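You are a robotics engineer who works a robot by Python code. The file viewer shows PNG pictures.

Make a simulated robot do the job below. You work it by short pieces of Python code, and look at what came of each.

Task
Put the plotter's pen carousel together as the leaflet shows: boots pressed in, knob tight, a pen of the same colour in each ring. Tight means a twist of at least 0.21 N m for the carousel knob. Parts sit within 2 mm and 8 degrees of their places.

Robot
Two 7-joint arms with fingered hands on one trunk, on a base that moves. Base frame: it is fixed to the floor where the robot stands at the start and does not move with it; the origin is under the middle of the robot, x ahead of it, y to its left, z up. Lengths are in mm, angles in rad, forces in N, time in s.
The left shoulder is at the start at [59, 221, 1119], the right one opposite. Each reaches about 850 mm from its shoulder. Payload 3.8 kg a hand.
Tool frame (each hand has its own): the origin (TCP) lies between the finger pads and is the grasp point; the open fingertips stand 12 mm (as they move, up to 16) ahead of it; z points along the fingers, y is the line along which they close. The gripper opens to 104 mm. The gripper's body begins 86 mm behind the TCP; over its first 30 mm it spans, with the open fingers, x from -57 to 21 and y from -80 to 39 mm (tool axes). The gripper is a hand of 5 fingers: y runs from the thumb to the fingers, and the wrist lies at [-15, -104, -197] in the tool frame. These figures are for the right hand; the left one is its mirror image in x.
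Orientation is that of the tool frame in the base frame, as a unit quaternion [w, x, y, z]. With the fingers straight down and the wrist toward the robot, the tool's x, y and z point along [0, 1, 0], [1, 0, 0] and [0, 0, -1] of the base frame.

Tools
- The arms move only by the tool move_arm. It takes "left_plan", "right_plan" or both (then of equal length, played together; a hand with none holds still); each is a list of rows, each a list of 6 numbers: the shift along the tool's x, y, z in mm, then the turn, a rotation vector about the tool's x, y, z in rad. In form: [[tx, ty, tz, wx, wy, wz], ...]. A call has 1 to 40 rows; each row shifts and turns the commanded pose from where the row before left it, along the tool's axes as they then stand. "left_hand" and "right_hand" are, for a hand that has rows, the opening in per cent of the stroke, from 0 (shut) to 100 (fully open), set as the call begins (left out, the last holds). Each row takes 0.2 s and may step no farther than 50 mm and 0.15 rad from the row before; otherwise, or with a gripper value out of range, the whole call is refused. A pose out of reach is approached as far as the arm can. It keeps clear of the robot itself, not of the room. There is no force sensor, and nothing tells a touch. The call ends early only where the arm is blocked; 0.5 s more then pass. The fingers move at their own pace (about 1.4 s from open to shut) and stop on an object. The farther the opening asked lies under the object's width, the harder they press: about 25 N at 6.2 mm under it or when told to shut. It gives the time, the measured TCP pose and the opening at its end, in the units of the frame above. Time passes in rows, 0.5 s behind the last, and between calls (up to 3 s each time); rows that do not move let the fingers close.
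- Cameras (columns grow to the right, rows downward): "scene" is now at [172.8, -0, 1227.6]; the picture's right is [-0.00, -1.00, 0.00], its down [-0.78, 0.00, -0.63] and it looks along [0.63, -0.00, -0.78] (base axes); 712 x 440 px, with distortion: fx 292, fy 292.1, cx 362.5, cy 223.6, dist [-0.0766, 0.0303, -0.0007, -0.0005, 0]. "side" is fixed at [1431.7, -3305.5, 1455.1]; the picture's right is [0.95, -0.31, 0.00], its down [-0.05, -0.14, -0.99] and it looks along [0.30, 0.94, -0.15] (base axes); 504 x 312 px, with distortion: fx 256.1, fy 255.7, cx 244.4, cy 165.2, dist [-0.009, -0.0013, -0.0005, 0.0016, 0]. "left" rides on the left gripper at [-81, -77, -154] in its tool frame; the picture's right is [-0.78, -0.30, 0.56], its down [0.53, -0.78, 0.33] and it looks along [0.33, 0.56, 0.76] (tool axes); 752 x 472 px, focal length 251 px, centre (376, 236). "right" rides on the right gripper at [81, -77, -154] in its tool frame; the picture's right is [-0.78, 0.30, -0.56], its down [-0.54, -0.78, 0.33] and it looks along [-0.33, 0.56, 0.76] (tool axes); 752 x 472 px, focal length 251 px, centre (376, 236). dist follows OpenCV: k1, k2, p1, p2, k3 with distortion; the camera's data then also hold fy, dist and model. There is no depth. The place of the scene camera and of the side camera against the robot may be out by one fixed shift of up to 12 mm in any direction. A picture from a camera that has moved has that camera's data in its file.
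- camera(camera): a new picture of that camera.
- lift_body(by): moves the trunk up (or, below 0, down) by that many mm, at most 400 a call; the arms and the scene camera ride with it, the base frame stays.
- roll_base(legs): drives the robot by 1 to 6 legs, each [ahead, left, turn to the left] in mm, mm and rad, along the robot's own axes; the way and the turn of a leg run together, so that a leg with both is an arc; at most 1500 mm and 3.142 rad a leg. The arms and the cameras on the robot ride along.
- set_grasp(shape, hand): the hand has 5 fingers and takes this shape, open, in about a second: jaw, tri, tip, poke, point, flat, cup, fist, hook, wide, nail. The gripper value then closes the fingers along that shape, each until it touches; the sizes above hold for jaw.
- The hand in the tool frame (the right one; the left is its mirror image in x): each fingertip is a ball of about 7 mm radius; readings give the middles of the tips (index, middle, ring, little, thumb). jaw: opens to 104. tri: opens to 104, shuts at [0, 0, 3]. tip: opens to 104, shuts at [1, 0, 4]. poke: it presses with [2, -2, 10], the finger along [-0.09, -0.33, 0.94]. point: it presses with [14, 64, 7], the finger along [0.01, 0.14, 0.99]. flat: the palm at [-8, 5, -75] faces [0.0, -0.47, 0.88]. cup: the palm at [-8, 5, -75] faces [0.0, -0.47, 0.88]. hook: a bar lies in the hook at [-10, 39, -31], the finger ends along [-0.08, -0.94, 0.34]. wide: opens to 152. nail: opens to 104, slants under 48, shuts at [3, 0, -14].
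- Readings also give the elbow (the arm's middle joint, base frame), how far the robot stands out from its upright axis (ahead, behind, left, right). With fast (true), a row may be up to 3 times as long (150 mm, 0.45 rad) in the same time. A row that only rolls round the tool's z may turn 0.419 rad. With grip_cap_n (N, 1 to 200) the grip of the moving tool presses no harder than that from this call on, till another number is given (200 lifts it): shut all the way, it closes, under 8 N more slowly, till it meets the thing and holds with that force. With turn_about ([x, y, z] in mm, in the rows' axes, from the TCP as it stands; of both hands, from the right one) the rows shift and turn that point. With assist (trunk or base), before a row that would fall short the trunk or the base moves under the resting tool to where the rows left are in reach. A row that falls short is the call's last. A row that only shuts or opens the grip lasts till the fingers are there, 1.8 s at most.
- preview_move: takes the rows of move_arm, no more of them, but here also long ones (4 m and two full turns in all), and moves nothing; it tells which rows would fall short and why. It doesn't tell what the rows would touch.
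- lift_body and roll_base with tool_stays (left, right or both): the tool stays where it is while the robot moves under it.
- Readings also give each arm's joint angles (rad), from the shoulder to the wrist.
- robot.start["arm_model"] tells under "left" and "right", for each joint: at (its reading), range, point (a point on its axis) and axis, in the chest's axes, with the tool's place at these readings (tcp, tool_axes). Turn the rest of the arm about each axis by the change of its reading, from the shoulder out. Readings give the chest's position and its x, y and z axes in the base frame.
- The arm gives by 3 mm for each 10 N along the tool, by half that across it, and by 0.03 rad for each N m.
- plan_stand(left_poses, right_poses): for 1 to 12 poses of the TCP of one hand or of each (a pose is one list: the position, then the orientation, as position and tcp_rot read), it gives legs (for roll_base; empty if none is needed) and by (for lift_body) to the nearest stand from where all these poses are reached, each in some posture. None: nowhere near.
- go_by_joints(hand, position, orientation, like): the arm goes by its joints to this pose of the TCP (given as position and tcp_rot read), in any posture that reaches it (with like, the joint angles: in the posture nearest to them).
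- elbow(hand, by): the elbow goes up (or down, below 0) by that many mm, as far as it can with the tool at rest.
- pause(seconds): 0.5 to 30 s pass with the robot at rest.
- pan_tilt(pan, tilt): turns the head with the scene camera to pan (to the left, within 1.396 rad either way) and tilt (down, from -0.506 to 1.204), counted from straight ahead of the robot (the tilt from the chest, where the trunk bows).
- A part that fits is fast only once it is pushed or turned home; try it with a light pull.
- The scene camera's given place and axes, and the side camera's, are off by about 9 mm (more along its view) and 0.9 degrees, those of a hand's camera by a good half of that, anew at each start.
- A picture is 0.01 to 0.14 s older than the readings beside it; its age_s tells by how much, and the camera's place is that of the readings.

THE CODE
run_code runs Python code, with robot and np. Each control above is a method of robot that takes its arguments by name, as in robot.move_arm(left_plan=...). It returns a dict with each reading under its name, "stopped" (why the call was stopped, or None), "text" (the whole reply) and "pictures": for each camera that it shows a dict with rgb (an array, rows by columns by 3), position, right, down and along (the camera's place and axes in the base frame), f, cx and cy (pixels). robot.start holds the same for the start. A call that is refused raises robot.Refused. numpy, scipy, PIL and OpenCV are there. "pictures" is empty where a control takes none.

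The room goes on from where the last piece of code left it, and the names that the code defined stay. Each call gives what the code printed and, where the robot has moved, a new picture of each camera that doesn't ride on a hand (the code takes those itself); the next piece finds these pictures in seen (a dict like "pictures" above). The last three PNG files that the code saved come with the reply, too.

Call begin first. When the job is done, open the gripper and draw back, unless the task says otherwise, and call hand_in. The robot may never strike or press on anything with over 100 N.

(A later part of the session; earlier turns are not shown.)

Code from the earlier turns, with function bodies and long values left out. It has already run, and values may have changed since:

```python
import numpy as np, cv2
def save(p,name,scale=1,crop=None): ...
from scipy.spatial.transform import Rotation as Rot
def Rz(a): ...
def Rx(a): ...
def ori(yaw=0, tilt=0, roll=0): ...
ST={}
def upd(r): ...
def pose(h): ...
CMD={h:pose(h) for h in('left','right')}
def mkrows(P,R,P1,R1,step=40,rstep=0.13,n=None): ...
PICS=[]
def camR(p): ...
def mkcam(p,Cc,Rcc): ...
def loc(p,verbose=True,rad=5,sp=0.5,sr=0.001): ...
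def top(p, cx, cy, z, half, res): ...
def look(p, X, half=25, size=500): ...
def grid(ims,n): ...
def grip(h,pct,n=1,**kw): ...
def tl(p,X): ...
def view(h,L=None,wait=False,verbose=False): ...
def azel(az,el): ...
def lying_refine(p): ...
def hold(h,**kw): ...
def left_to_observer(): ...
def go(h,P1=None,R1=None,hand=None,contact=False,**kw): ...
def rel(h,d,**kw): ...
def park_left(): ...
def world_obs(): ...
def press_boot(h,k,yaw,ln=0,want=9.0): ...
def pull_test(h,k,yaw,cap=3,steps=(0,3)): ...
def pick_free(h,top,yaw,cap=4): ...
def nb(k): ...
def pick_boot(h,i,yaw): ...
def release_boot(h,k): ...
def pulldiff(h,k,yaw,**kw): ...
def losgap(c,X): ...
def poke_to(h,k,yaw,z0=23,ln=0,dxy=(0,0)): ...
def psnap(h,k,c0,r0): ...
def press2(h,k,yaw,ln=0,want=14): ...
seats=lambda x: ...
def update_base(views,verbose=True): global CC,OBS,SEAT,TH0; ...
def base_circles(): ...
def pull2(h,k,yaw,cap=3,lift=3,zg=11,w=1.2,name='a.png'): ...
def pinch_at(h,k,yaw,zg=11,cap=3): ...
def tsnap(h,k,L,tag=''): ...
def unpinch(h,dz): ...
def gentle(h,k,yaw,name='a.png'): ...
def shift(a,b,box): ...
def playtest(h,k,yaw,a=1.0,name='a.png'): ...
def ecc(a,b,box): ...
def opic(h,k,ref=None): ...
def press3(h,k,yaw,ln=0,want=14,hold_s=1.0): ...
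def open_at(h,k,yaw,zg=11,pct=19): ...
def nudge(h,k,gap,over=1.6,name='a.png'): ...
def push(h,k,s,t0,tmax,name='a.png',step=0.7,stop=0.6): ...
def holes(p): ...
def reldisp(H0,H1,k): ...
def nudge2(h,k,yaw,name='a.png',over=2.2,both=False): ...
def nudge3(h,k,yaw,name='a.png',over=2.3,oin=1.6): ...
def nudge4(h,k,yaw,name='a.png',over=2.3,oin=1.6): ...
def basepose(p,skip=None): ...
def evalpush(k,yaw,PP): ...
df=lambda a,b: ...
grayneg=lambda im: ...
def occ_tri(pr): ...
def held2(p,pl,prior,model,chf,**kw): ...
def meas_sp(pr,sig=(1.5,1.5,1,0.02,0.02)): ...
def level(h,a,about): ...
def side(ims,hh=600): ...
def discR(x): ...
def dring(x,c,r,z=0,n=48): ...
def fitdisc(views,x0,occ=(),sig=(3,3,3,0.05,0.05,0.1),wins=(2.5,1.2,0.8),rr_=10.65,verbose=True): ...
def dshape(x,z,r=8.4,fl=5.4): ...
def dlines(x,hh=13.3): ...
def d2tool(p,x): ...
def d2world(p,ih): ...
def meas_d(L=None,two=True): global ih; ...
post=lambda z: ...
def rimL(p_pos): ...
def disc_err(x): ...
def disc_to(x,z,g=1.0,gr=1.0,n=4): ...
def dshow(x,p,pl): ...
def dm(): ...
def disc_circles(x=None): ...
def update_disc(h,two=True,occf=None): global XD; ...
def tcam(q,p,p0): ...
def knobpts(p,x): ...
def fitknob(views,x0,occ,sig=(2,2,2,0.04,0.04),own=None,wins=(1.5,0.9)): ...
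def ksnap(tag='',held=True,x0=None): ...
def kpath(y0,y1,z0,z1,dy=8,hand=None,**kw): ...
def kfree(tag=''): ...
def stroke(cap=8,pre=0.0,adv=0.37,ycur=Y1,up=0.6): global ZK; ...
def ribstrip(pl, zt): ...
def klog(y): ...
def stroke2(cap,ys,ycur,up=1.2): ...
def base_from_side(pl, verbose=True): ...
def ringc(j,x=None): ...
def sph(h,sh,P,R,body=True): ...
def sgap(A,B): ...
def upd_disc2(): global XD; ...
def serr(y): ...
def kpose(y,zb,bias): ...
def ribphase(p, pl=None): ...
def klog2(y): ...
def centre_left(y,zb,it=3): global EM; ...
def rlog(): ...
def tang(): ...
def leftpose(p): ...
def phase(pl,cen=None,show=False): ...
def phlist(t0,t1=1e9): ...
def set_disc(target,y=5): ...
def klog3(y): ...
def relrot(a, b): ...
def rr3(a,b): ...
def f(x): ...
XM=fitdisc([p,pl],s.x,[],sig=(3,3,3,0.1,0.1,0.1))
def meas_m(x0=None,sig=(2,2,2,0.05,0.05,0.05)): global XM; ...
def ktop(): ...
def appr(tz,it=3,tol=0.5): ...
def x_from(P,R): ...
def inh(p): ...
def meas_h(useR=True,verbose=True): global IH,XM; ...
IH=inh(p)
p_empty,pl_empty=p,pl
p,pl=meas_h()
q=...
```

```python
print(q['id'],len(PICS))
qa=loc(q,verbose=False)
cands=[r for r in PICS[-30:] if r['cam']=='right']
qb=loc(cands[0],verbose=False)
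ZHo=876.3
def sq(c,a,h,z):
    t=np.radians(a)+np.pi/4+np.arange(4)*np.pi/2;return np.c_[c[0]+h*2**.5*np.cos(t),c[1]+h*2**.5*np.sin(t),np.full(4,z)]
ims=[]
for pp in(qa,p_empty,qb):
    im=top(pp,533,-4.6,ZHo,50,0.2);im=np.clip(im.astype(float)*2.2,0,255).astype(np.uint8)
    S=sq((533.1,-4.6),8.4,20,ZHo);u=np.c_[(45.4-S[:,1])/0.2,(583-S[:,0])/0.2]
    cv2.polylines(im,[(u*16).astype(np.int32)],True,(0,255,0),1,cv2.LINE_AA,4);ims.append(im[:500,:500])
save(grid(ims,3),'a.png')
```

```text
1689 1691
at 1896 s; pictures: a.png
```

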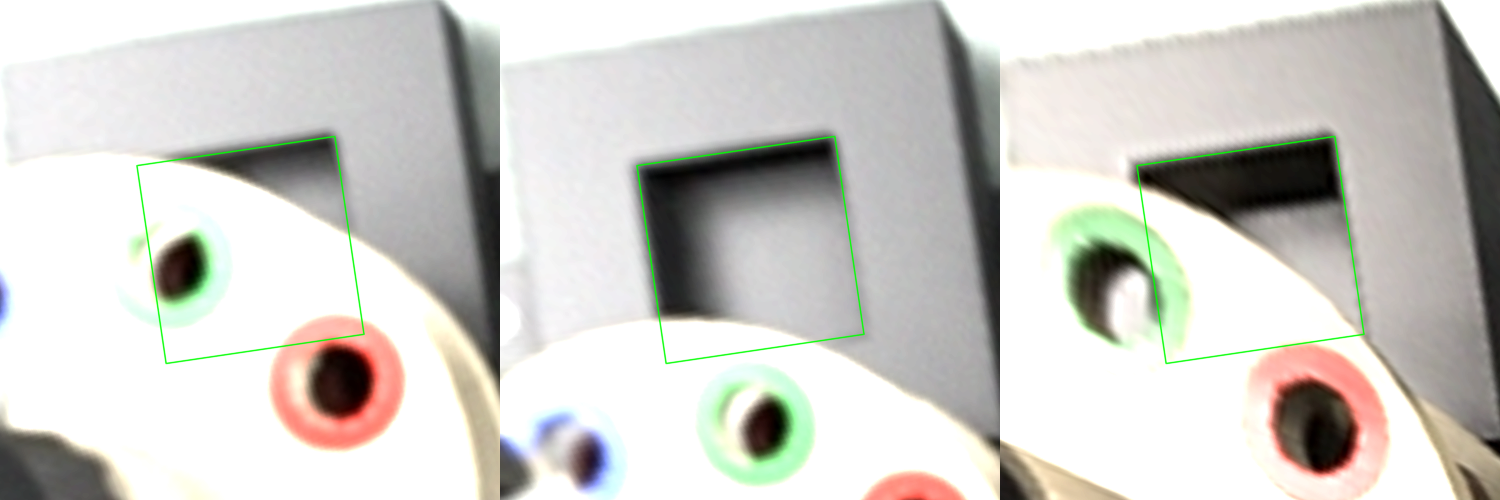

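```python
ims=[]
go('left',CMD['left'][0]+[35,6,-3],ori(45,0),n=8,quiet=True)
for y in(45,10,-26):
    go('left',None,ori(y,0),rstep=0.08,quiet=True)
    p,pl=meas_h();ims.append(look(pl,XM[:3]-[0,0,12],62,700)[150:550])
    print(pose('right')[0])
save(np.vstack(ims),'a.png')
```

```text
  disc [515.96, -8.22, 937.67] tilt [0.11, 1.03] az -102.78 n [130, 71] dr [-0.15, 0.0] med 0.13
  in hand [-0.41 -1.02 26.12] axis [-0.85  0.75]
[ 535.6 -115.8  934.8]
  disc [516.02, -6.93, 937.03] tilt [0.85, 0.19] az -139.67 n [132, 77] dr [-0.19, 0.03] med 0.1
  in hand [-0.13 -1.09 26.21] axis [-0.43  0.19]
[ 535.7 -115.8  933.4]
  disc [516.13, -6.89, 936.61] tilt [1.22, -0.38] az -174.13 n [132, 79] dr [-0.19, -0.05] med 0.13
  in hand [-0.27 -0.9  26.47] axis [-0.9   0.18]
[ 535.6 -115.6  933.6]
at 1903 s; pictures: scene, side, a.png
```

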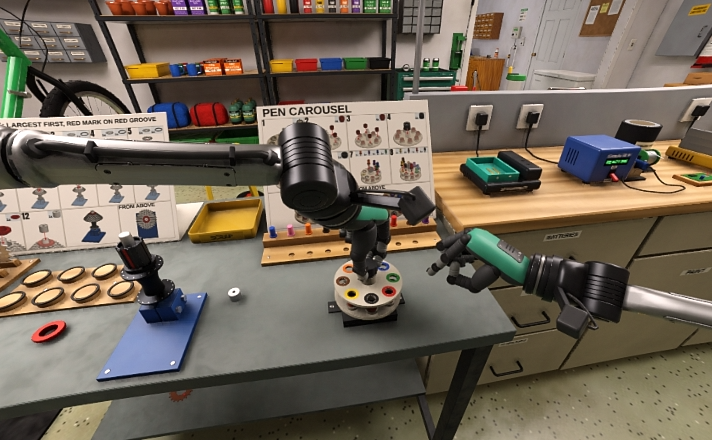

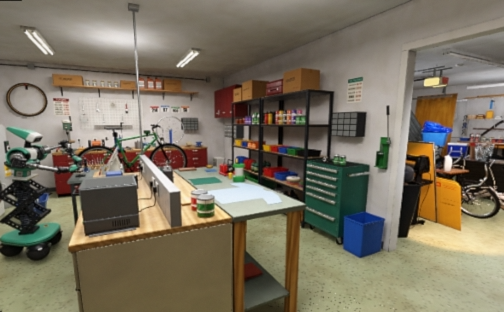

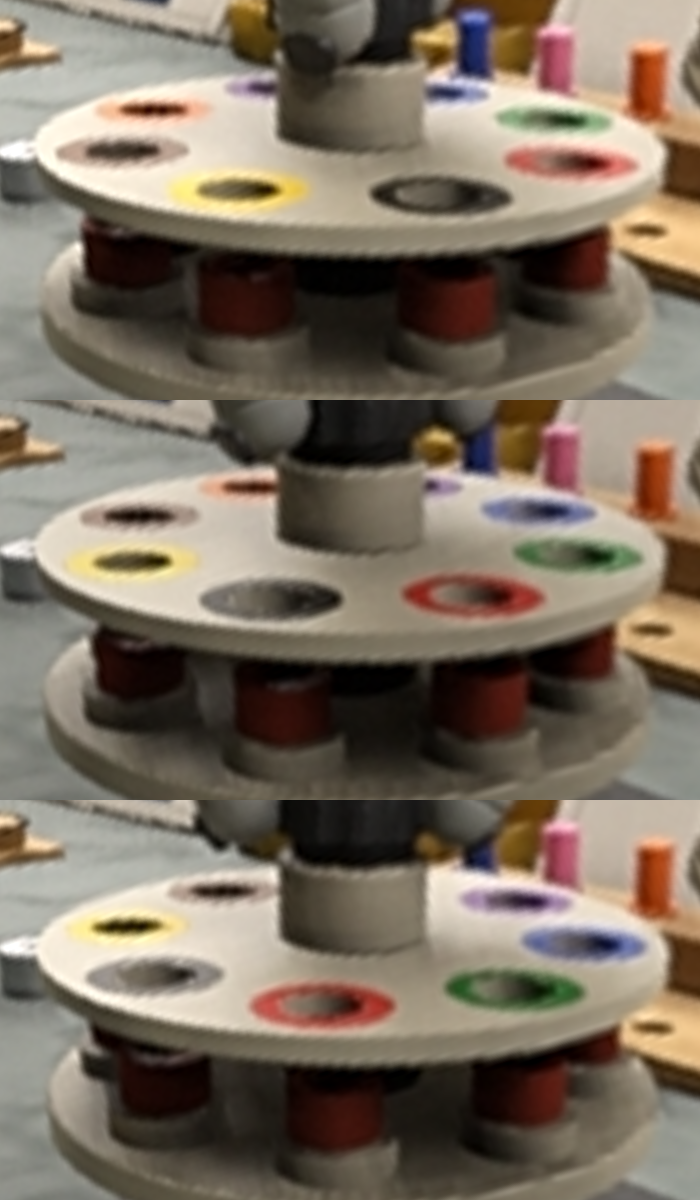

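```python
XD=np.array([533.1,-4.6,908.4,0,0,np.radians(-174)])
def base_inhand(pl):
    Rt_=Rot.from_rotvec([XM[3],XM[4],0]).as_matrix().T
    q=mkcam(pl,XD[:3]+Rt_@(pl['position']-XM[:3]),Rt_@camR(pl))
    xb=base_from_side(q,verbose=False);print('  base az %.2f diff %.2f'%(xb[2],np.degrees(XM[5])+180-xb[2]),(xb[:2]-XD[:2]).round(2));return xb[2]
def keyc(): return XM[:3]+discR(XM)@[0,0,-39.0]
def place_servo(zd,az=8.4,it=4,tol=0.3,rot=True):
    for i in range(it+1):
        p,pl=meas_h(verbose=False);b=base_inhand(pl)
        e=np.r_[533.1,-4.6,zd-39]-keyc();rv=np.r_[-XM[3],-XM[4],np.radians(az-(np.degrees(XM[5])+180-DIFF))]
        print('  e',e.round(2),'rv',np.degrees(rv).round(2))
        if (np.abs(e[:2]).max()<tol and abs(e[2])<0.8 and np.degrees(np.abs(rv)).max()<0.5) or i==it: break
        Q=Rot.from_rotvec(rv*(0.8 if rot else 0)).as_matrix();k=keyc();P,R=CMD['left']
        go('left',k+Q@(P-k)+e*np.where(np.abs(e)>1.5,0.92,0.8),Q@R,n=max(2,int(np.linalg.norm(e)/5)),quiet=True)
    return p,pl
DIFF=-2.3
base_inhand(pl)
p,pl=place_servo(919)
save(grid([look(p,XM[:3],80),look(pl,XM[:3]-[0,0,15],80)],2),'a.png')
```

```text
base az 7.53 diff -1.66 [ 0.28 -1.02]
  base az 7.65 diff -1.73 [ 0.07 -0.76]
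  e [ 16.74   2.02 -17.78] rv [-1.13  0.32  0.19]
  base az 7.51 diff -1.57 [ 0.11 -0.96]
  e [ 1.79 -0.85 -2.26] rv [-0.52  0.33  0.16]
  base az 6.60 diff -1.34 [ 0.11 -0.9 ]
  e [ 0.13 -0.32  0.2 ] rv [-0.19 -0.35  0.83]
  base az 7.35 diff -1.66 [ 0.11 -0.6 ]
  e [ 0.22  0.51 -0.64] rv [ 0.22 -0.06  0.41]
  base az 8.05 diff -1.90 [ 0.02 -0.57]
  e [0.39 0.03 0.58] rv [ 0.02  0.03 -0.05]
at 1908 s; pictures: scene, side, a.png
```

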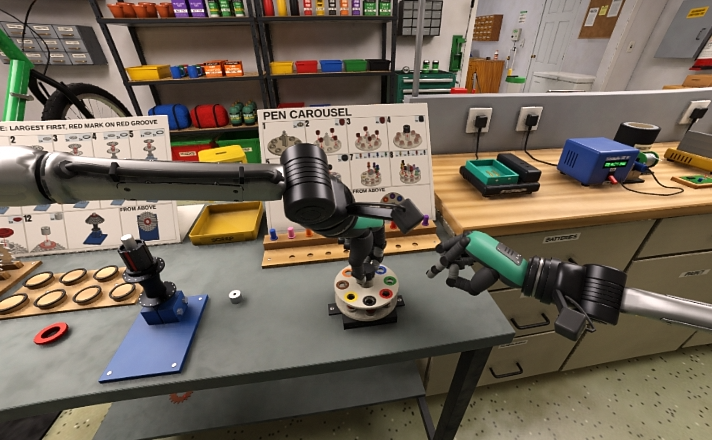

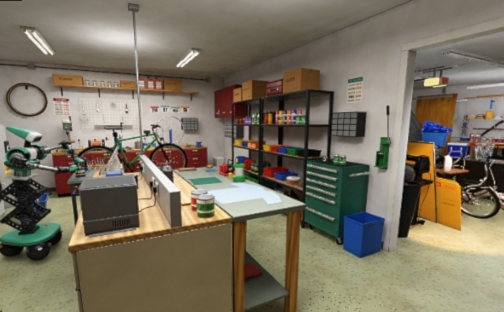

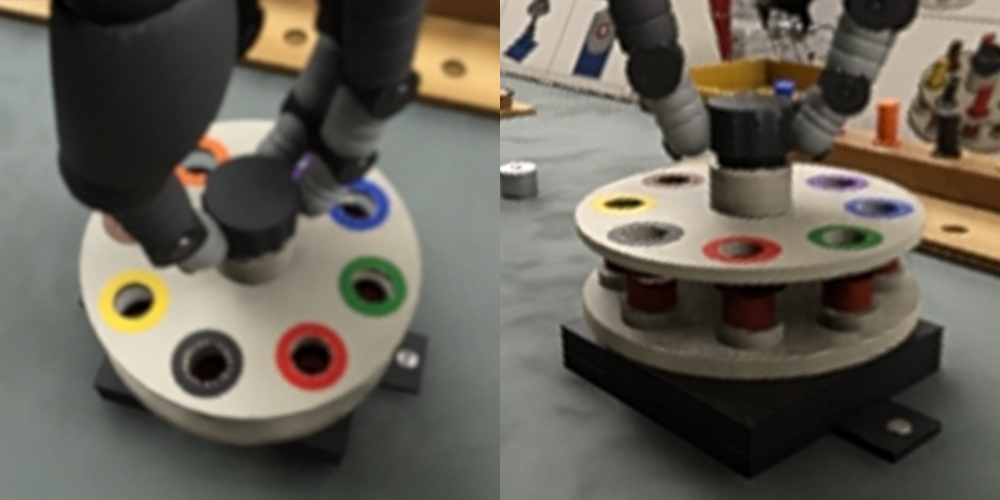

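```python
for i in range(6):
    z0=XM[2];e=np.r_[533.1,-4.6]-keyc()[:2]
    dz=-min(2.0,max(z0-908.4,0)+0.3)
    rel('left',[*(0.5*e),dz],n=2,quiet=True)
    p,pl=meas_h(verbose=False);print(i,XM[:3].round(2),'key',keyc()[:2].round(2),np.degrees(XM[3:]).round(2),'inhand',IH[0].round(2),'err',(pose('left')[0]-CMD['left'][0]).round(1))
    if XM[2]<908.9: break
    if z0-XM[2]<0.5 and i>0: print('stalled');break
save(grid([look(p,XM[:3],80),look(pl,XM[:3]-[0,0,15],80)],2),'a.png')
```

```text
0 [533.3   -3.65 916.87] key [533.49  -3.42] [   0.33   -0.27 -173.67] inhand [-0.02 -1.06 26.49] err [-0.3  3.8  0. ]
1 [532.79  -4.32 916.66] key [532.84  -4.19] [   0.19   -0.09 -172.02] inhand [-0.65 -1.06 26.09] err [-1.3  3.7  1.9]
stalled
at 1910 s; pictures: scene, side, a.png
```

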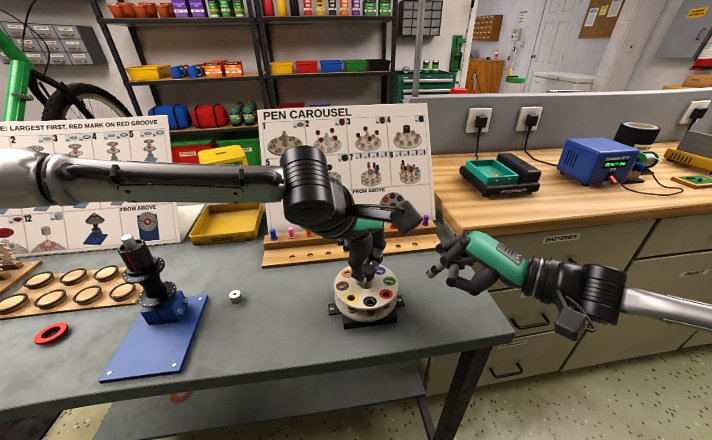

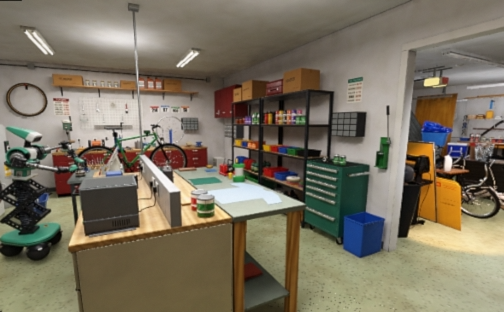

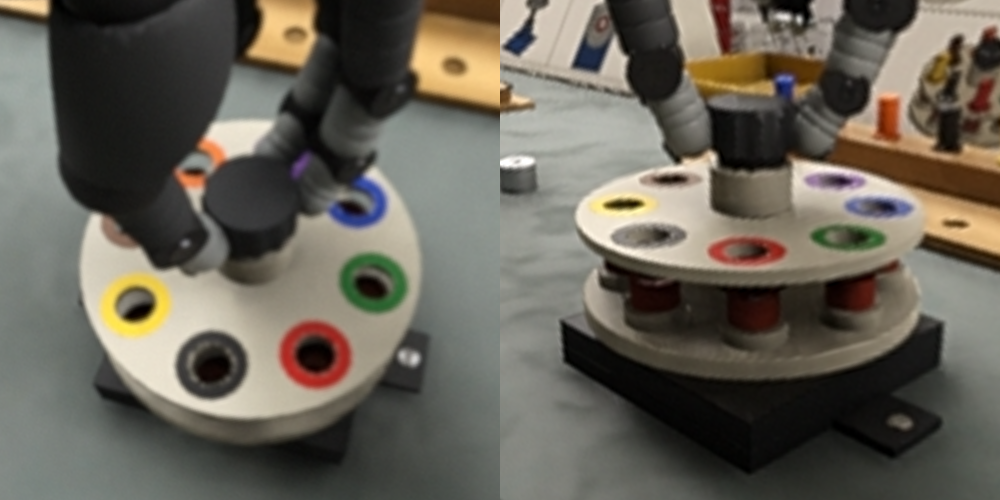

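```python
def twist(da,d=(0,0,0),n=3):
    Q=Rz(da);k=keyc();P,R=CMD['left'];Pm=pose('left')[0]
    go('left',P+np.array(d,float),Q@R,n=n,quiet=True,contact=True)
def st(tag=''):
    p,pl=meas_h(verbose=False);print(tag,XM[:3].round(2),'key',keyc()[:2].round(2),np.degrees(XM[3:]).round(2),'inhand',IH[0].round(2),'err',(pose('left')[0]-CMD['left'][0]).round(1));return p,pl
twist(-1.7,(0.3,-0.3,0.6));p,pl=st()
if XM[2]>915.5:
    twist(-1.2);p,pl=st()
base_inhand(pl)
```

```text
[532.84  -4.87 916.28] key [533.66  -4.49] [   0.56   -1.21 -174.39] inhand [-0.11 -0.71 26.24] err [-1.1  2.6  0.4]
 [533.1   -4.92 916.38] key [533.65  -4.63] [   0.42   -0.8  -174.61] inhand [-0.22 -0.85 26.32] err [-0.8  2.6  0.4]
  base az 6.65 diff -1.26 [ 0.24 -0.86]
at 1911 s; pictures: scene, side
```

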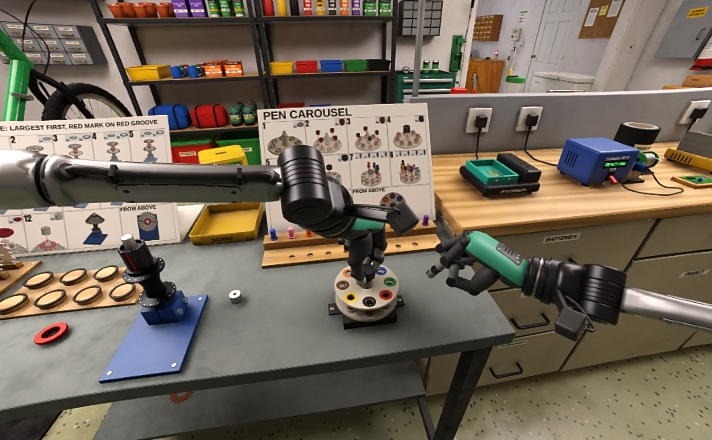

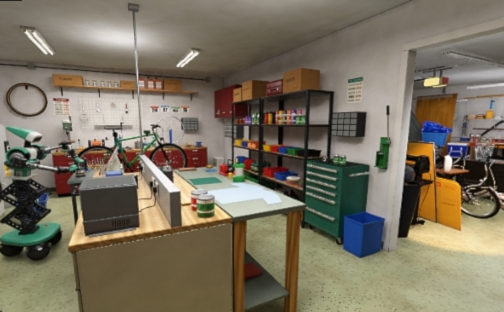

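```python
twist(0.5,(-0.8,0,-0.8));p,pl=st()
twist(0.0,(-0.3,0,-1.2));p,pl=st()
```

```text
[532.71  -4.98 916.18] key [533.74  -4.63] [   0.52   -1.51 -174.59] inhand [-0.08 -0.71 26.12] err [-0.8  2.6  0.9]
 [532.53  -4.89 916.3 ] key [533.48  -4.69] [   0.29   -1.39 -174.58] inhand [-0.26 -0.8  25.55] err [-1.4  2.3  1.2]
at 1913 s; pictures: scene, side
```

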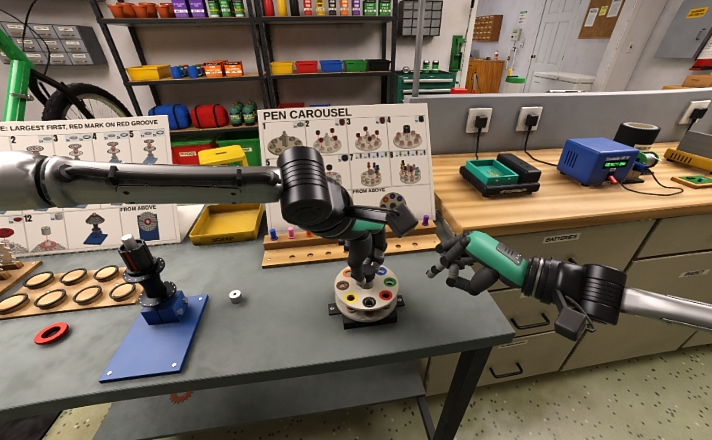

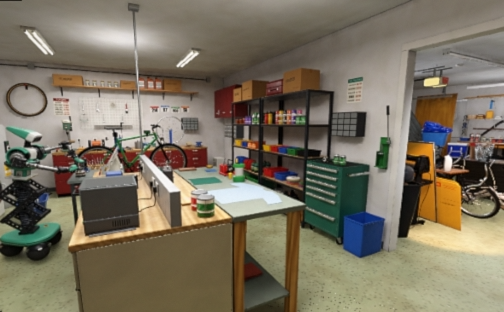

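```python
twist(0.5,(0,0,1.8));p,pl=st()
twist(0.3,(-1.0,0,0));p,pl=st()
twist(0.0,(0,0,-2));p,pl=st()
```

```text
[532.55  -4.86 916.11] key [533.66  -4.7 ] [   0.24   -1.63 -174.6 ] inhand [-0.19 -0.58 25.96] err [-1.5  2.3 -0.3]
 [532.25  -4.9  916.  ] key [533.51  -4.69] [   0.31   -1.85 -174.53] inhand [-0.06 -0.39 26.06] err [-1.1  3.3  0.2]
 [532.14  -4.92 915.95] key [533.52  -4.65] [   0.4    -2.03 -174.56] inhand [ 0.5  -0.23 25.65] err [-1.5  3.   2. ]
at 1915 s; pictures: scene, side
```

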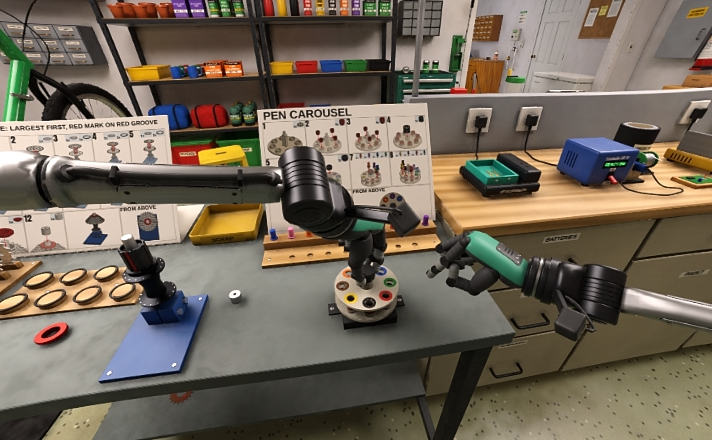

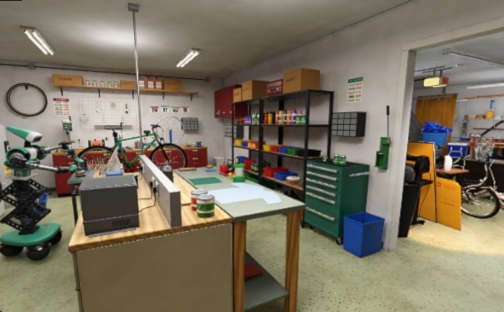

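```python
for i in range(4):
    twist(0,(0,0,2.0 if i==0 else 0.8));p,pl=st()
    if XM[2]>916.5 or abs(np.degrees(XM[5])+174.56)>0.5: break
```

```text
[532.06  -4.89 915.88] key [533.53  -4.62] [   0.4    -2.16 -174.54] inhand [ 0.54 -0.08 25.98] err [-1.5  3.   0.3]
 [531.88  -4.91 915.93] key [533.11  -4.66] [   0.37   -1.81 -174.59] inhand [ 0.55 -0.1  26.31] err [-0.5  2.8 -0.7]
 [531.89  -4.98 916.24] key [532.72  -4.68] [   0.45   -1.22 -174.36] inhand [ 0.49 -0.29 26.58] err [-1.4  1.6  1. ]
 [530.19  -6.14 918.05] key [529.02  -6.78] [  -0.94    1.73 -175.4 ] inhand [-0.83 -1.02 26.16] err [-2.   1.  -0.1]
at 1919 s; pictures: scene, side
```

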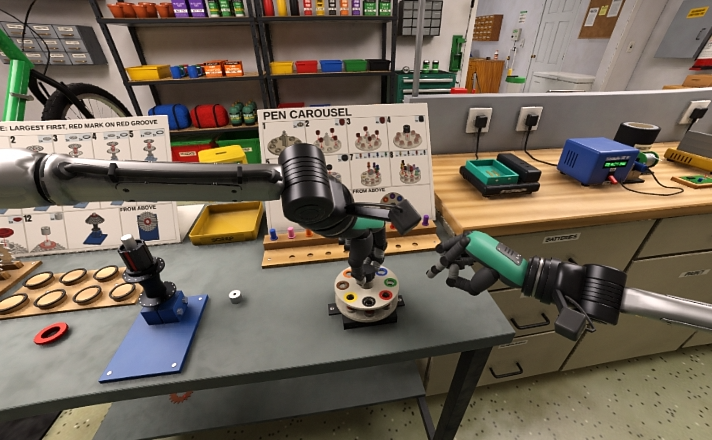

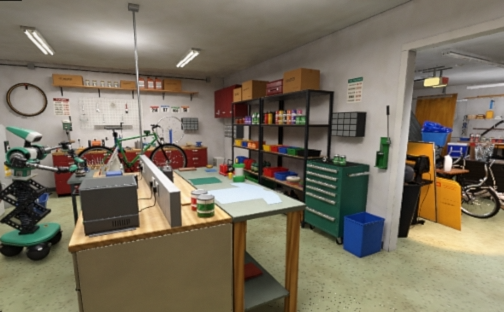

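```python
KX=np.array([532.9,-4.65])
def place_servo(zd,azd=-174.2,it=5,tol=0.25,gain=0.7):
    for i in range(it+1):
        p,pl=meas_h(verbose=False)
        e=np.r_[KX,zd-39]-keyc();rv=np.r_[-XM[3],-XM[4],np.radians(azd)-XM[5]]
        print('  e',e.round(2),'rv',np.degrees(rv).round(2))
        if (np.abs(e[:2]).max()<tol and abs(e[2])<0.6 and np.degrees(np.abs(rv)).max()<0.6) or i==it: break
        Q=Rot.from_rotvec(rv*gain*(np.abs(rv)>0.005)).as_matrix();k=keyc();P,R=CMD['left']
        go('left',k+Q@(P-k)+e*np.where(np.abs(e)>1.5,0.9,gain),Q@R,n=3,quiet=True,contact=True)
    return p,pl
p,pl=place_servo(917.8,it=7)
```

```text
e [ 3.12  0.9  -0.01] rv [ 0.46 -1.42  1.78]
  e [-1.56  0.78 -0.07] rv [0.85 0.98 2.19]
  e [-0.41  0.24  0.34] rv [ 0.17  1.05 -0.84]
  e [-0.1  -0.27 -0.54] rv [-0.29  0.61 -0.66]
  e [ 1.43  2.05 -0.44] rv [ 1.58 -1.69 -0.88]
  e [ 0.9  -0.07  0.07] rv [ 0.75 -0.77 -0.46]
  e [0.56 0.29 0.47] rv [ 0.19 -0.4   0.01]
  e [0.79 0.04 0.28] rv [ 0.29 -0.42 -0.02]
at 1926 s; pictures: scene, side
```

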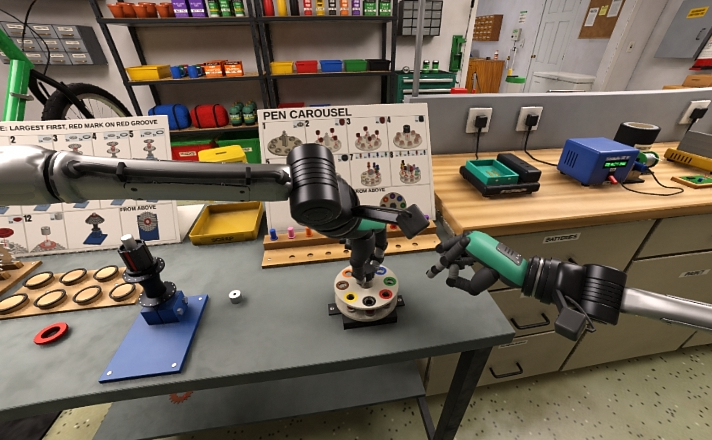

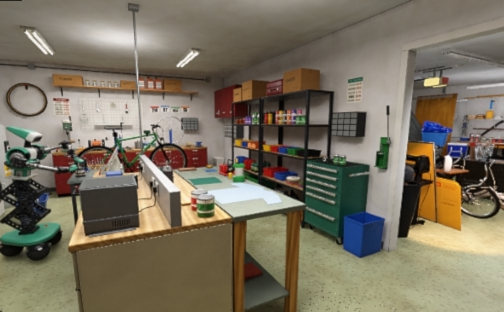

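```python
def pos_servo(it=6,tol=0.3):
    for i in range(it):
        e=KX-keyc()[:2]
        if np.abs(e).max()<tol: return True
        rel('left',[*(0.7*e),0],n=2,quiet=True);st('  ')
    return np.abs(KX-keyc()[:2]).max()<tol
if pos_servo():
    for i in range(3):
        rel('left',[0,0,-1.3],n=2,quiet=True);p,pl=st('down')
        if XM[2]<915.3: break
```

```text
[532.42  -4.53 917.46] key [532.13  -4.74] [  -0.3     0.44 -174.2 ] inhand [-1.74 -0.89 26.44] err [-2.   2.4 -0.5]
   [532.6   -4.58 918.06] key [532.85  -4.36] [   0.32   -0.37 -174.08] inhand [-2.02 -0.9  25.29] err [-2.4  2.6 -1.1]
down [534.    -3.84 916.73] key [534.28  -3.45] [   0.57   -0.4  -175.74] inhand [-1.18 -0.87 26.39] err [-0.9  3.1  0.5]
down [533.79  -4.33 916.66] key [534.17  -3.77] [   0.82   -0.57 -175.96] inhand [-1.07 -0.81 26.01] err [-1.2  2.6  1.3]
down [533.73  -3.96 916.7 ] key [533.99  -3.5 ] [   0.67   -0.38 -175.68] inhand [-0.98 -1.03 25.6 ] err [-1.4  3.5  1.9]
at 1931 s; pictures: scene, side
```

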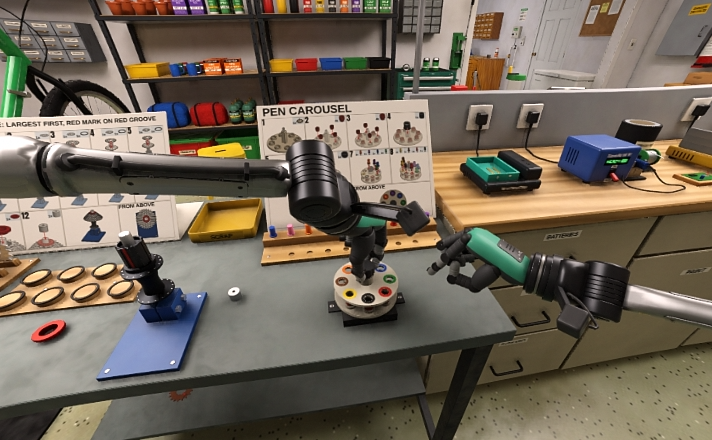

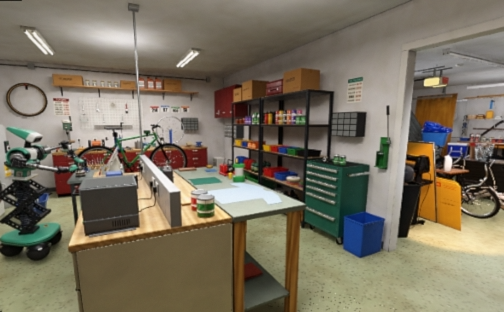

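```python
twist(0,(0,0,1.2));p,pl=st()
for i in range(4):
    e=KX-keyc()[:2];da=-174.0-np.degrees(XM[5])
    twist(np.clip(da,-1.2,1.2),(*np.clip(0.6*e,-0.7,0.7),0));p,pl=st(i)
    if XM[2]<916.2: break
```

```text
[533.73  -4.09 916.6 ] key [534.09  -3.53] [   0.82   -0.54 -175.65] inhand [-0.93 -0.84 25.99] err [-1.3  3.4  1. ]
0 [533.09  -4.66 916.71] key [533.87  -3.53] [   1.66   -1.15 -175.03] inhand [-0.49 -0.86 25.89] err [-2.1  2.9  0.3]
1 [532.82  -5.01 916.64] key [533.61  -3.81] [   1.76   -1.17 -172.7 ] inhand [-0.78 -0.79 25.92] err [-2.   3.3  0.3]
2 [532.25  -5.19 916.6 ] key [533.29  -3.64] [   2.27   -1.52 -172.39] inhand [-0.75 -0.7  25.91] err [-1.5  2.9  2. ]
3 [532.42  -5.72 916.48] key [533.7   -3.99] [   2.53   -1.88 -174.2 ] inhand [-0.41 -0.61 26.16] err [-0.8  2.   0.7]
at 1935 s; pictures: scene, side
```

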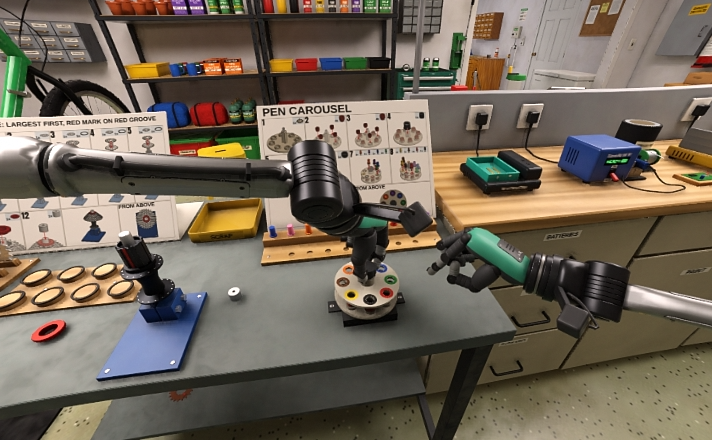

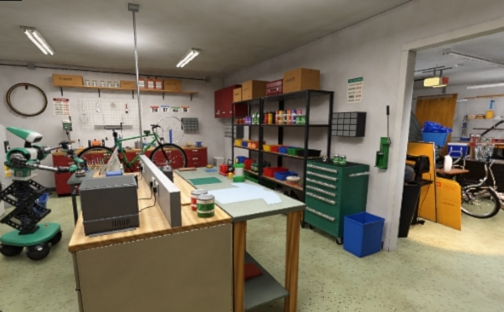

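```python
def wiggle(h,a=2.0,n=3,d=(0,0,0),hold=2):
    P,R=CMD[h];P0=P.copy();R0_=R.copy();rows=[];seq=[a,-a]*n+[0]
    for i,t in enumerate(seq):
        P1=P0+np.array(d)*(i+1)/len(seq);R1=Rz(t)@R0_;rows+=mkrows(P,R,P1,R1,40,0.149,hold);P,R=P1,R1
    r=upd(robot.move_arm(**{h+'_plan':rows}));CMD[h]=(P,R)
    if r['stopped']: print(r['text'][:400]);raise RuntimeError
wiggle('left',1.8,3);p,pl=st()
```

```text
[532.09  -5.66 915.98] key [532.75  -3.41] [   3.31   -0.97 -175.07] inhand [-0.23 -0.89 26.  ] err [-0.9  1.9  0.8]
at 1938 s; pictures: scene, side
```

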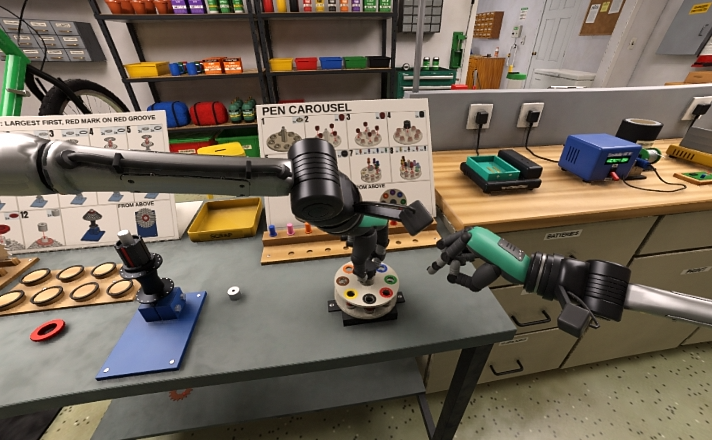

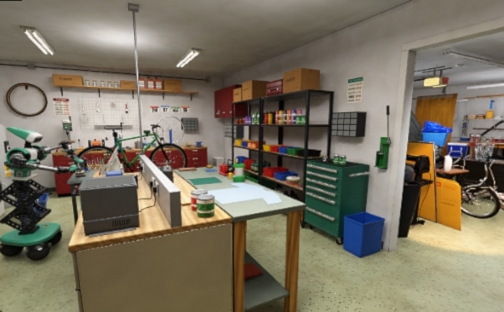

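```python
P,R=CMD['left'];go('left',P+[0,0.3,0.3],Rx(-2.0)@R,n=3,quiet=True,contact=True);p,pl=st()
if XM[2]>915:
    wiggle('left',1.8,2);p,pl=st()
```

```text
[532.27  -5.38 915.96] key [532.73  -3.23] [   3.17   -0.67 -175.19] inhand [ 0.38 -1.32 26.36] err [-0.6  2.   0.7]
 [532.53  -5.38 915.73] key [532.64  -3.07] [   3.4    -0.16 -174.82] inhand [ 0.31 -1.42 26.3 ] err [-0.6  2.   0.6]
at 1942 s; pictures: scene, side
```

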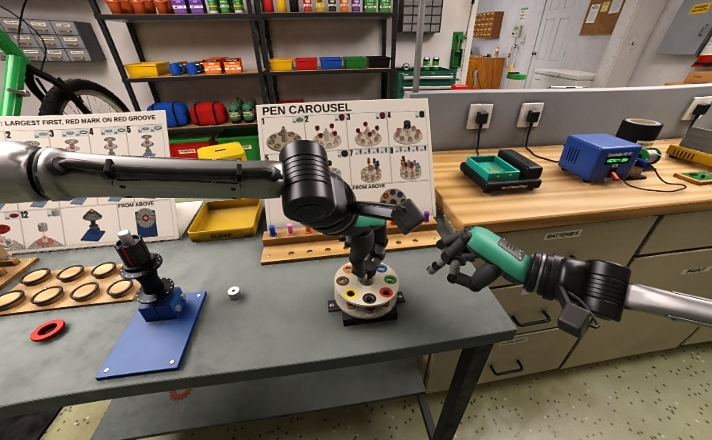

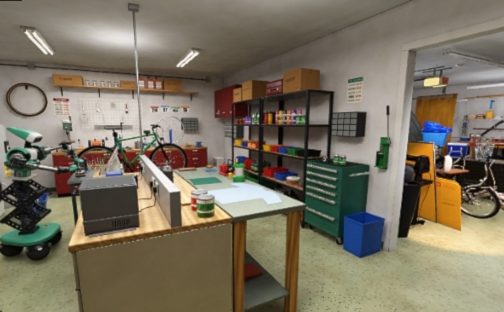

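```python
for i in range(7):
    twist(0,(0,-0.15,0.55),n=2);p,pl=st(i)
    if keyc()[1]<-4.2 or XM[2]>916.6: break
```

```text
0 [532.32  -5.53 915.79] key [532.57  -3.18] [   3.46   -0.38 -174.9 ] inhand [ 0.41 -1.25 26.2 ] err [-0.5  2.2  0.2]
1 [532.46  -5.49 915.75] key [532.62  -3.13] [   3.46   -0.24 -174.99] inhand [ 0.42 -1.36 26.44] err [-0.4  2.3 -0.4]
2 [532.19  -5.51 916.17] key [532.87  -3.35] [   3.18   -1.   -175.64] inhand [ 0.44 -1.16 26.44] err [-0.9  3.8 -1. ]
3 [532.31  -6.46 917.78] key [532.38  -6.39] [   0.11   -0.1  -177.22] inhand [-0.57 -1.15 26.37] err [-0.2  2.9  1.5]
at 1944 s; pictures: scene, side
```

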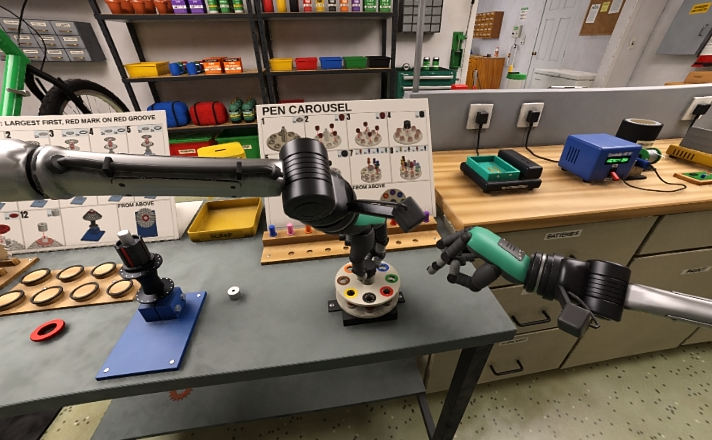

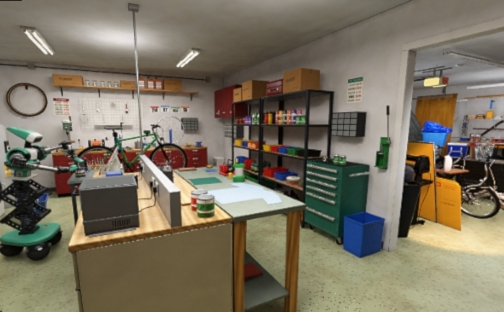

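```python
def keyc(): return XM[:3]+discR(XM)@[0,0,-40.4]
ud=Rz(8.4)@np.array([-1,-1,0])/2**.5
def corners():
    R=discR(XM)@Rz(180+2.5);return keyc()+np.array([[-20,-20,0],[20,-20,0],[20,20,0],[-20,20,0]])@R.T
def cpk(): return ((corners()-[*KX,876.3])@Rz(8.4))
def pose_servo(K,tilt,azd=-174.2,it=4,tol=0.6,gain=0.8):
    for i in range(it+1):
        p,pl=meas_h(verbose=False)
        Rt_=Rot.from_rotvec(np.cross([0,0,1],ud)*np.radians(tilt)).as_matrix()@Rz(azd)
        e=K-keyc();rv=Rot.from_matrix(Rt_@discR(XM).T).as_rotvec()
        print('  e',e.round(2),'rv',np.degrees(rv).round(2))
        if (np.abs(e).max()<tol and np.degrees(np.abs(rv)).max()<0.9) or i==it: break
        Q=Rot.from_rotvec(rv*gain).as_matrix();k=keyc();P,R=CMD['left']
        go('left',k+Q@(P-k)+e*gain,Q@R,n=4,quiet=True,contact=True)
    return p,pl
rel('left',[0,0,6],n=3,quiet=True)
p,pl=pose_servo(np.r_[KX,882.5]-4*ud,7)
print(cpk().round(1))
save(grid([look(p,XM[:3],80),look(pl,XM[:3]-[0,0,15],80)],2),'a.png')
```

```text
e [3.74 5.32 0.05] rv [ 5.13 -4.13  2.97]
  e [0.92 1.42 0.12] rv [ 2.02 -0.89 -2.17]
  e [1.2  1.33 0.41] rv [ 0.67 -0.83  0.96]
  e [-0.13  0.97  0.18] rv [ 0.51 -0.08  0.61]
  e [-0.36 -0.51  0.16] rv [-0.21 -0.06  0.01]
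[[-16.6 -16.5   2.5]
 [ 23.2 -16.8   5.9]
 [ 23.2  23.1   9.6]
 [-16.7  23.3   6.1]]
at 1950 s; pictures: scene, side, a.png
```

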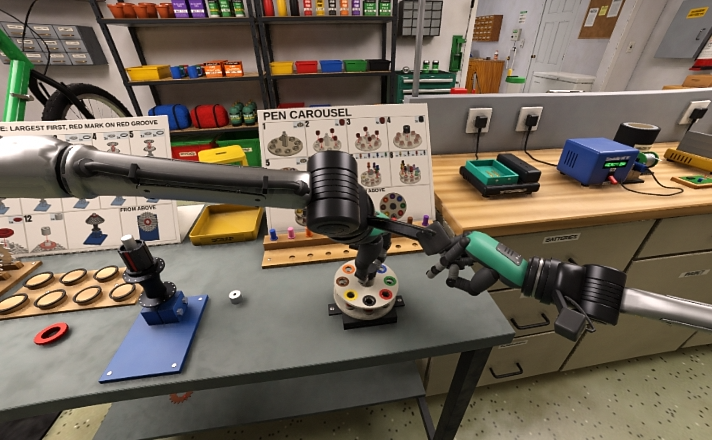

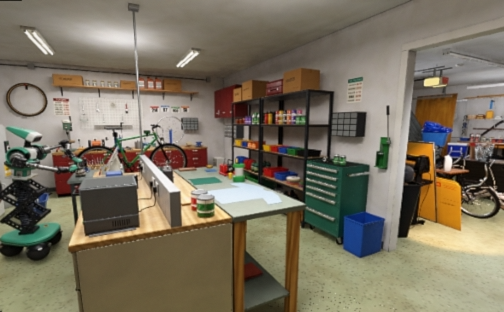

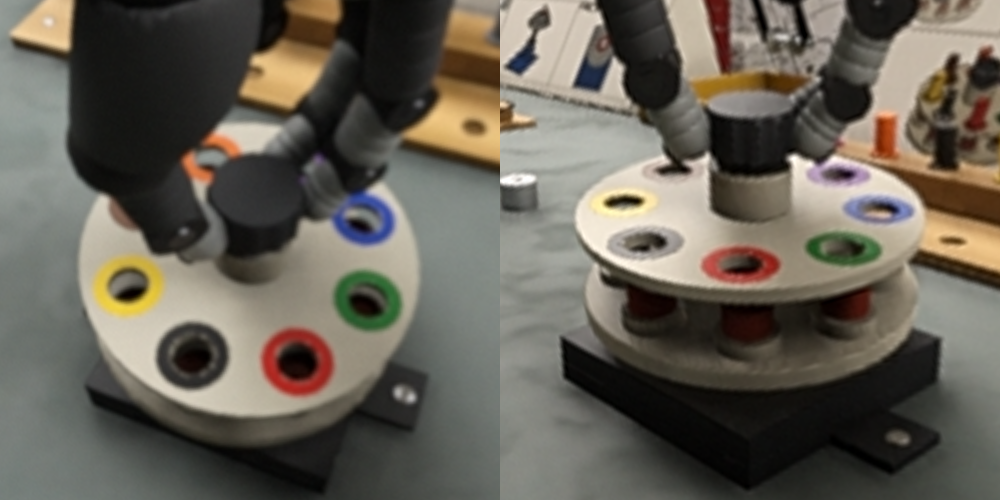

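```python
for i in range(3):
    dz=-2.3-cpk()[0,2]
    if abs(dz)<0.6: break
    rel('left',[0,0,dz*0.85],n=3,quiet=True);p,pl=st();print(cpk().round(1).tolist())
c=cpk()[0];d=Rz(8.4)@np.r_[-21.2-c[0],-21.2-c[1],0]
rel('left',d,n=5,quiet=True);p,pl=st();print(cpk().round(1).tolist())
```

```text
[532.48  -4.63 919.25] key [535.29  -0.71] [   5.58   -3.99 -174.3 ] inhand [-1.44 -1.31 26.43] err [-2.4  3.   0.2]
[[-17.0, -16.2, -0.5], [22.9, -16.5, 2.8], [22.9, 23.3, 6.2], [-17.0, 23.6, 2.9]]
 [532.26  -4.73 916.9 ] key [535.02  -0.9 ] [   5.44   -3.92 -174.31] inhand [-1.5  -1.3  26.42] err [-1.4  3.1 -1.7]
[[-17.3, -16.4, -2.8], [22.6, -16.7, 0.4], [22.6, 23.2, 3.8], [-17.3, 23.5, 0.5]]
 [529.8   -9.66 917.75] key [533.    -5.08] [   6.51   -4.54 -174.27] inhand [-0.99 -1.31 26.44] err [-1.1  3.3  0.4]
[[-19.8, -20.2, -2.5], [20.0, -20.5, 1.3], [19.9, 19.3, 5.3], [-19.9, 19.6, 1.6]]
at 1953 s; pictures: scene, side
```

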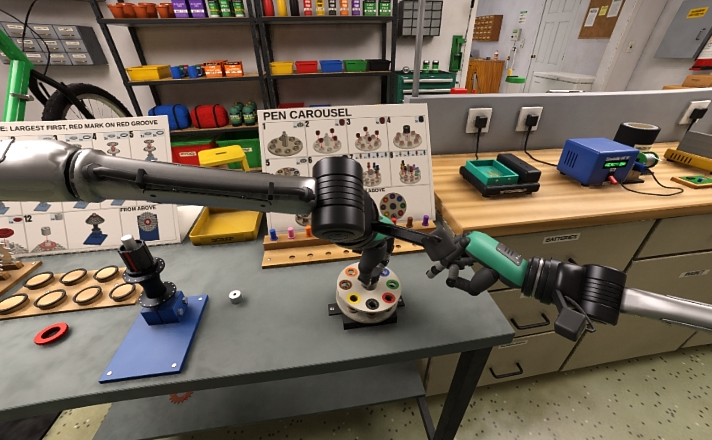

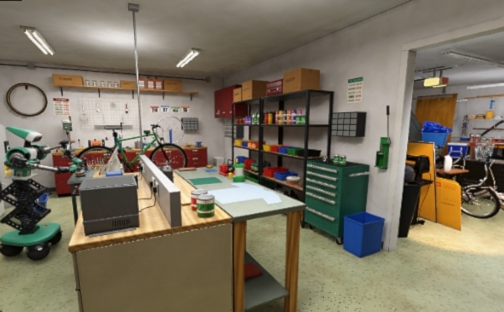

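```python
axu=np.cross([0,0,1],ud)
for i in range(3):
    k=corners()[0];Q=Rot.from_rotvec(-axu*np.radians(2.3)).as_matrix();P,R=CMD['left']
    go('left',k+Q@(P-k)+[0,0,-0.7],Q@R,n=4,quiet=True,contact=True);p,pl=st(i);print(cpk().round(1).tolist())
```

```text
0 [530.99  -8.27 915.57] key [533.38  -4.56] [   5.28   -3.41 -174.31] inhand [-0.93 -1.4  26.33] err [-1.1  3.6 -1. ]
[[-19.5, -19.8, -4.0], [20.4, -20.0, -1.1], [20.5, 19.8, 2.2], [-19.4, 20.1, -0.7]]
1 [531.61  -6.92 914.01] key [533.22  -4.9 ] [   2.87   -2.28 -173.47] inhand [-1.39 -1.4  26.39] err [-0.8  2.8 -0.2]
[[-19.5, -20.5, -4.4], [20.5, -20.1, -2.5], [20.0, 19.9, -0.8], [-19.9, 19.5, -2.7]]
2 [532.21  -5.7  912.41] key [533.24  -4.54] [   1.64   -1.46 -173.5 ] inhand [-1.17 -1.23 26.51] err [-1.6  3.3  0.7]
[[-19.4, -20.1, -5.3], [20.6, -19.7, -4.2], [20.1, 20.3, -3.2], [-19.9, 19.9, -4.4]]
at 1957 s; pictures: scene, side
```

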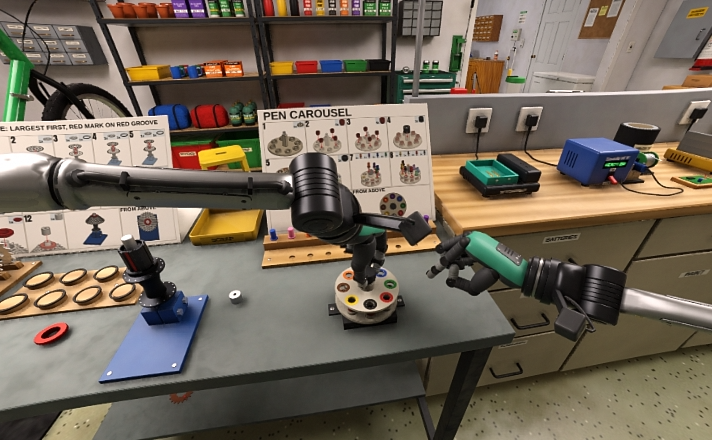

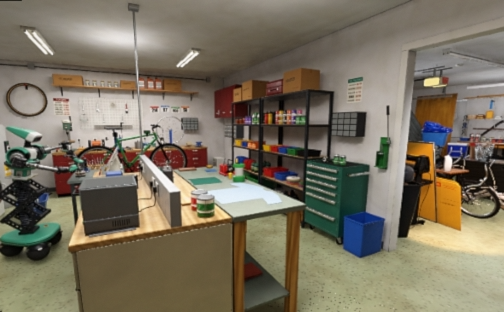

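```python
go('left',CMD['left'][0]+[1.2,1.6,-4.2],ori(np.degrees(np.arctan2(CMD['left'][1][1,1],CMD['left'][1][0,1])),0),n=5,quiet=True,contact=True);p,pl=st()
if XM[2]>909.2:
    rel('left',[0,0,908.2-XM[2]],n=3,quiet=True);p,pl=st()
assert XM[2]<909.3
grip('left',44);upd(robot.pause(seconds=0.8))
XD=XM.copy();XD[2]=908.4;XD[3:5]=0
p,pl=meas_m()
p,pl,xb=upd_disc2()
save(grid([look(p,XD[:3],80),look(pl,XD[:3]-[0,0,15],80)],2),'a.png')
```

```text
[532.4   -4.48 908.63] key [532.4   -4.42] [   0.09    0.   -173.51] inhand [-1.62 -1.09 26.4 ] err [-1.3  2.2 -0.6]
  disc [532.7, -4.58, 908.45] tilt [0.0, -0.01] az -173.82 n [152, 104] dr [-0.2, 0.01] med 0.1
  disc [532.72, -4.59, 908.46] tilt [-0. -0.] az 6.18 base 8.04 diff -1.86
at 1960 s; pictures: scene, side, a.png
```

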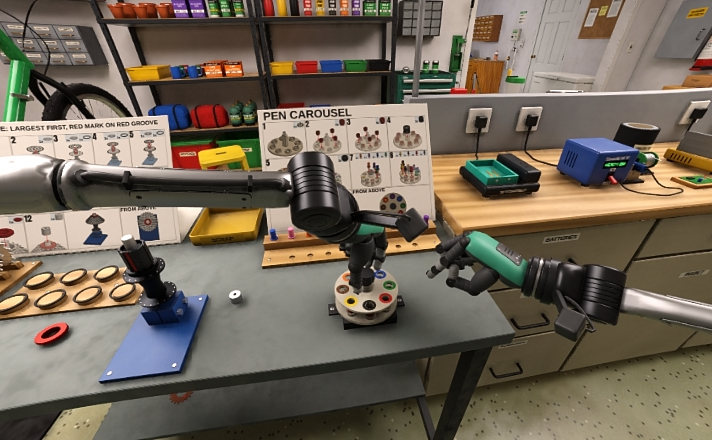

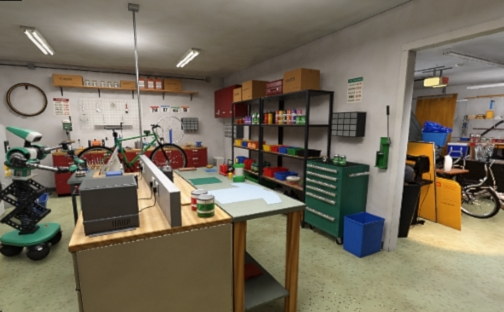

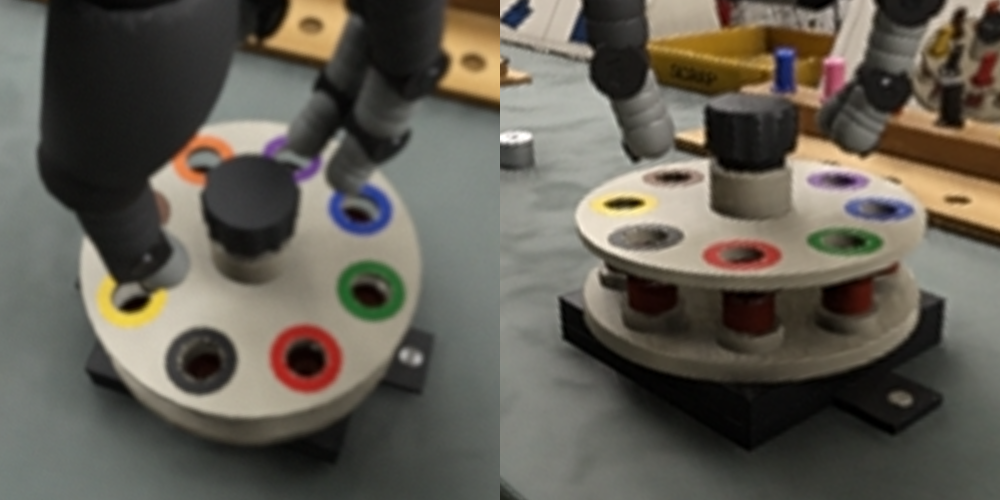

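```python
for i in (1641,1647,1649,1652,1654,1656):
    q=loc(PICS[i],verbose=False);print(i,phase(q,np.array([533.1,-4.6])))
print('now',phase(pl,XD[:2]))
```

```text
1641 (np.float64(6.0939978879463), np.float64(0.06588161252792359), 59)
1647 (np.float64(11.48250731052982), np.float64(0.08556880798398597), 90)
1649 (np.float64(9.766432036140012), np.float64(0.06995135505383429), 101)
1652 (np.float64(9.727945818406083), np.float64(0.09358438616094444), 61)
1654 (np.float64(10.116457946256746), np.float64(0.079398390811808), 61)
1656 (np.float64(5.978763039923862), np.float64(0.0912860879094523), 69)
now (np.float64(8.641974732624115), np.float64(0.08390721855696891), 101)
at 1960 s; pictures: none, as the robot has not moved
```

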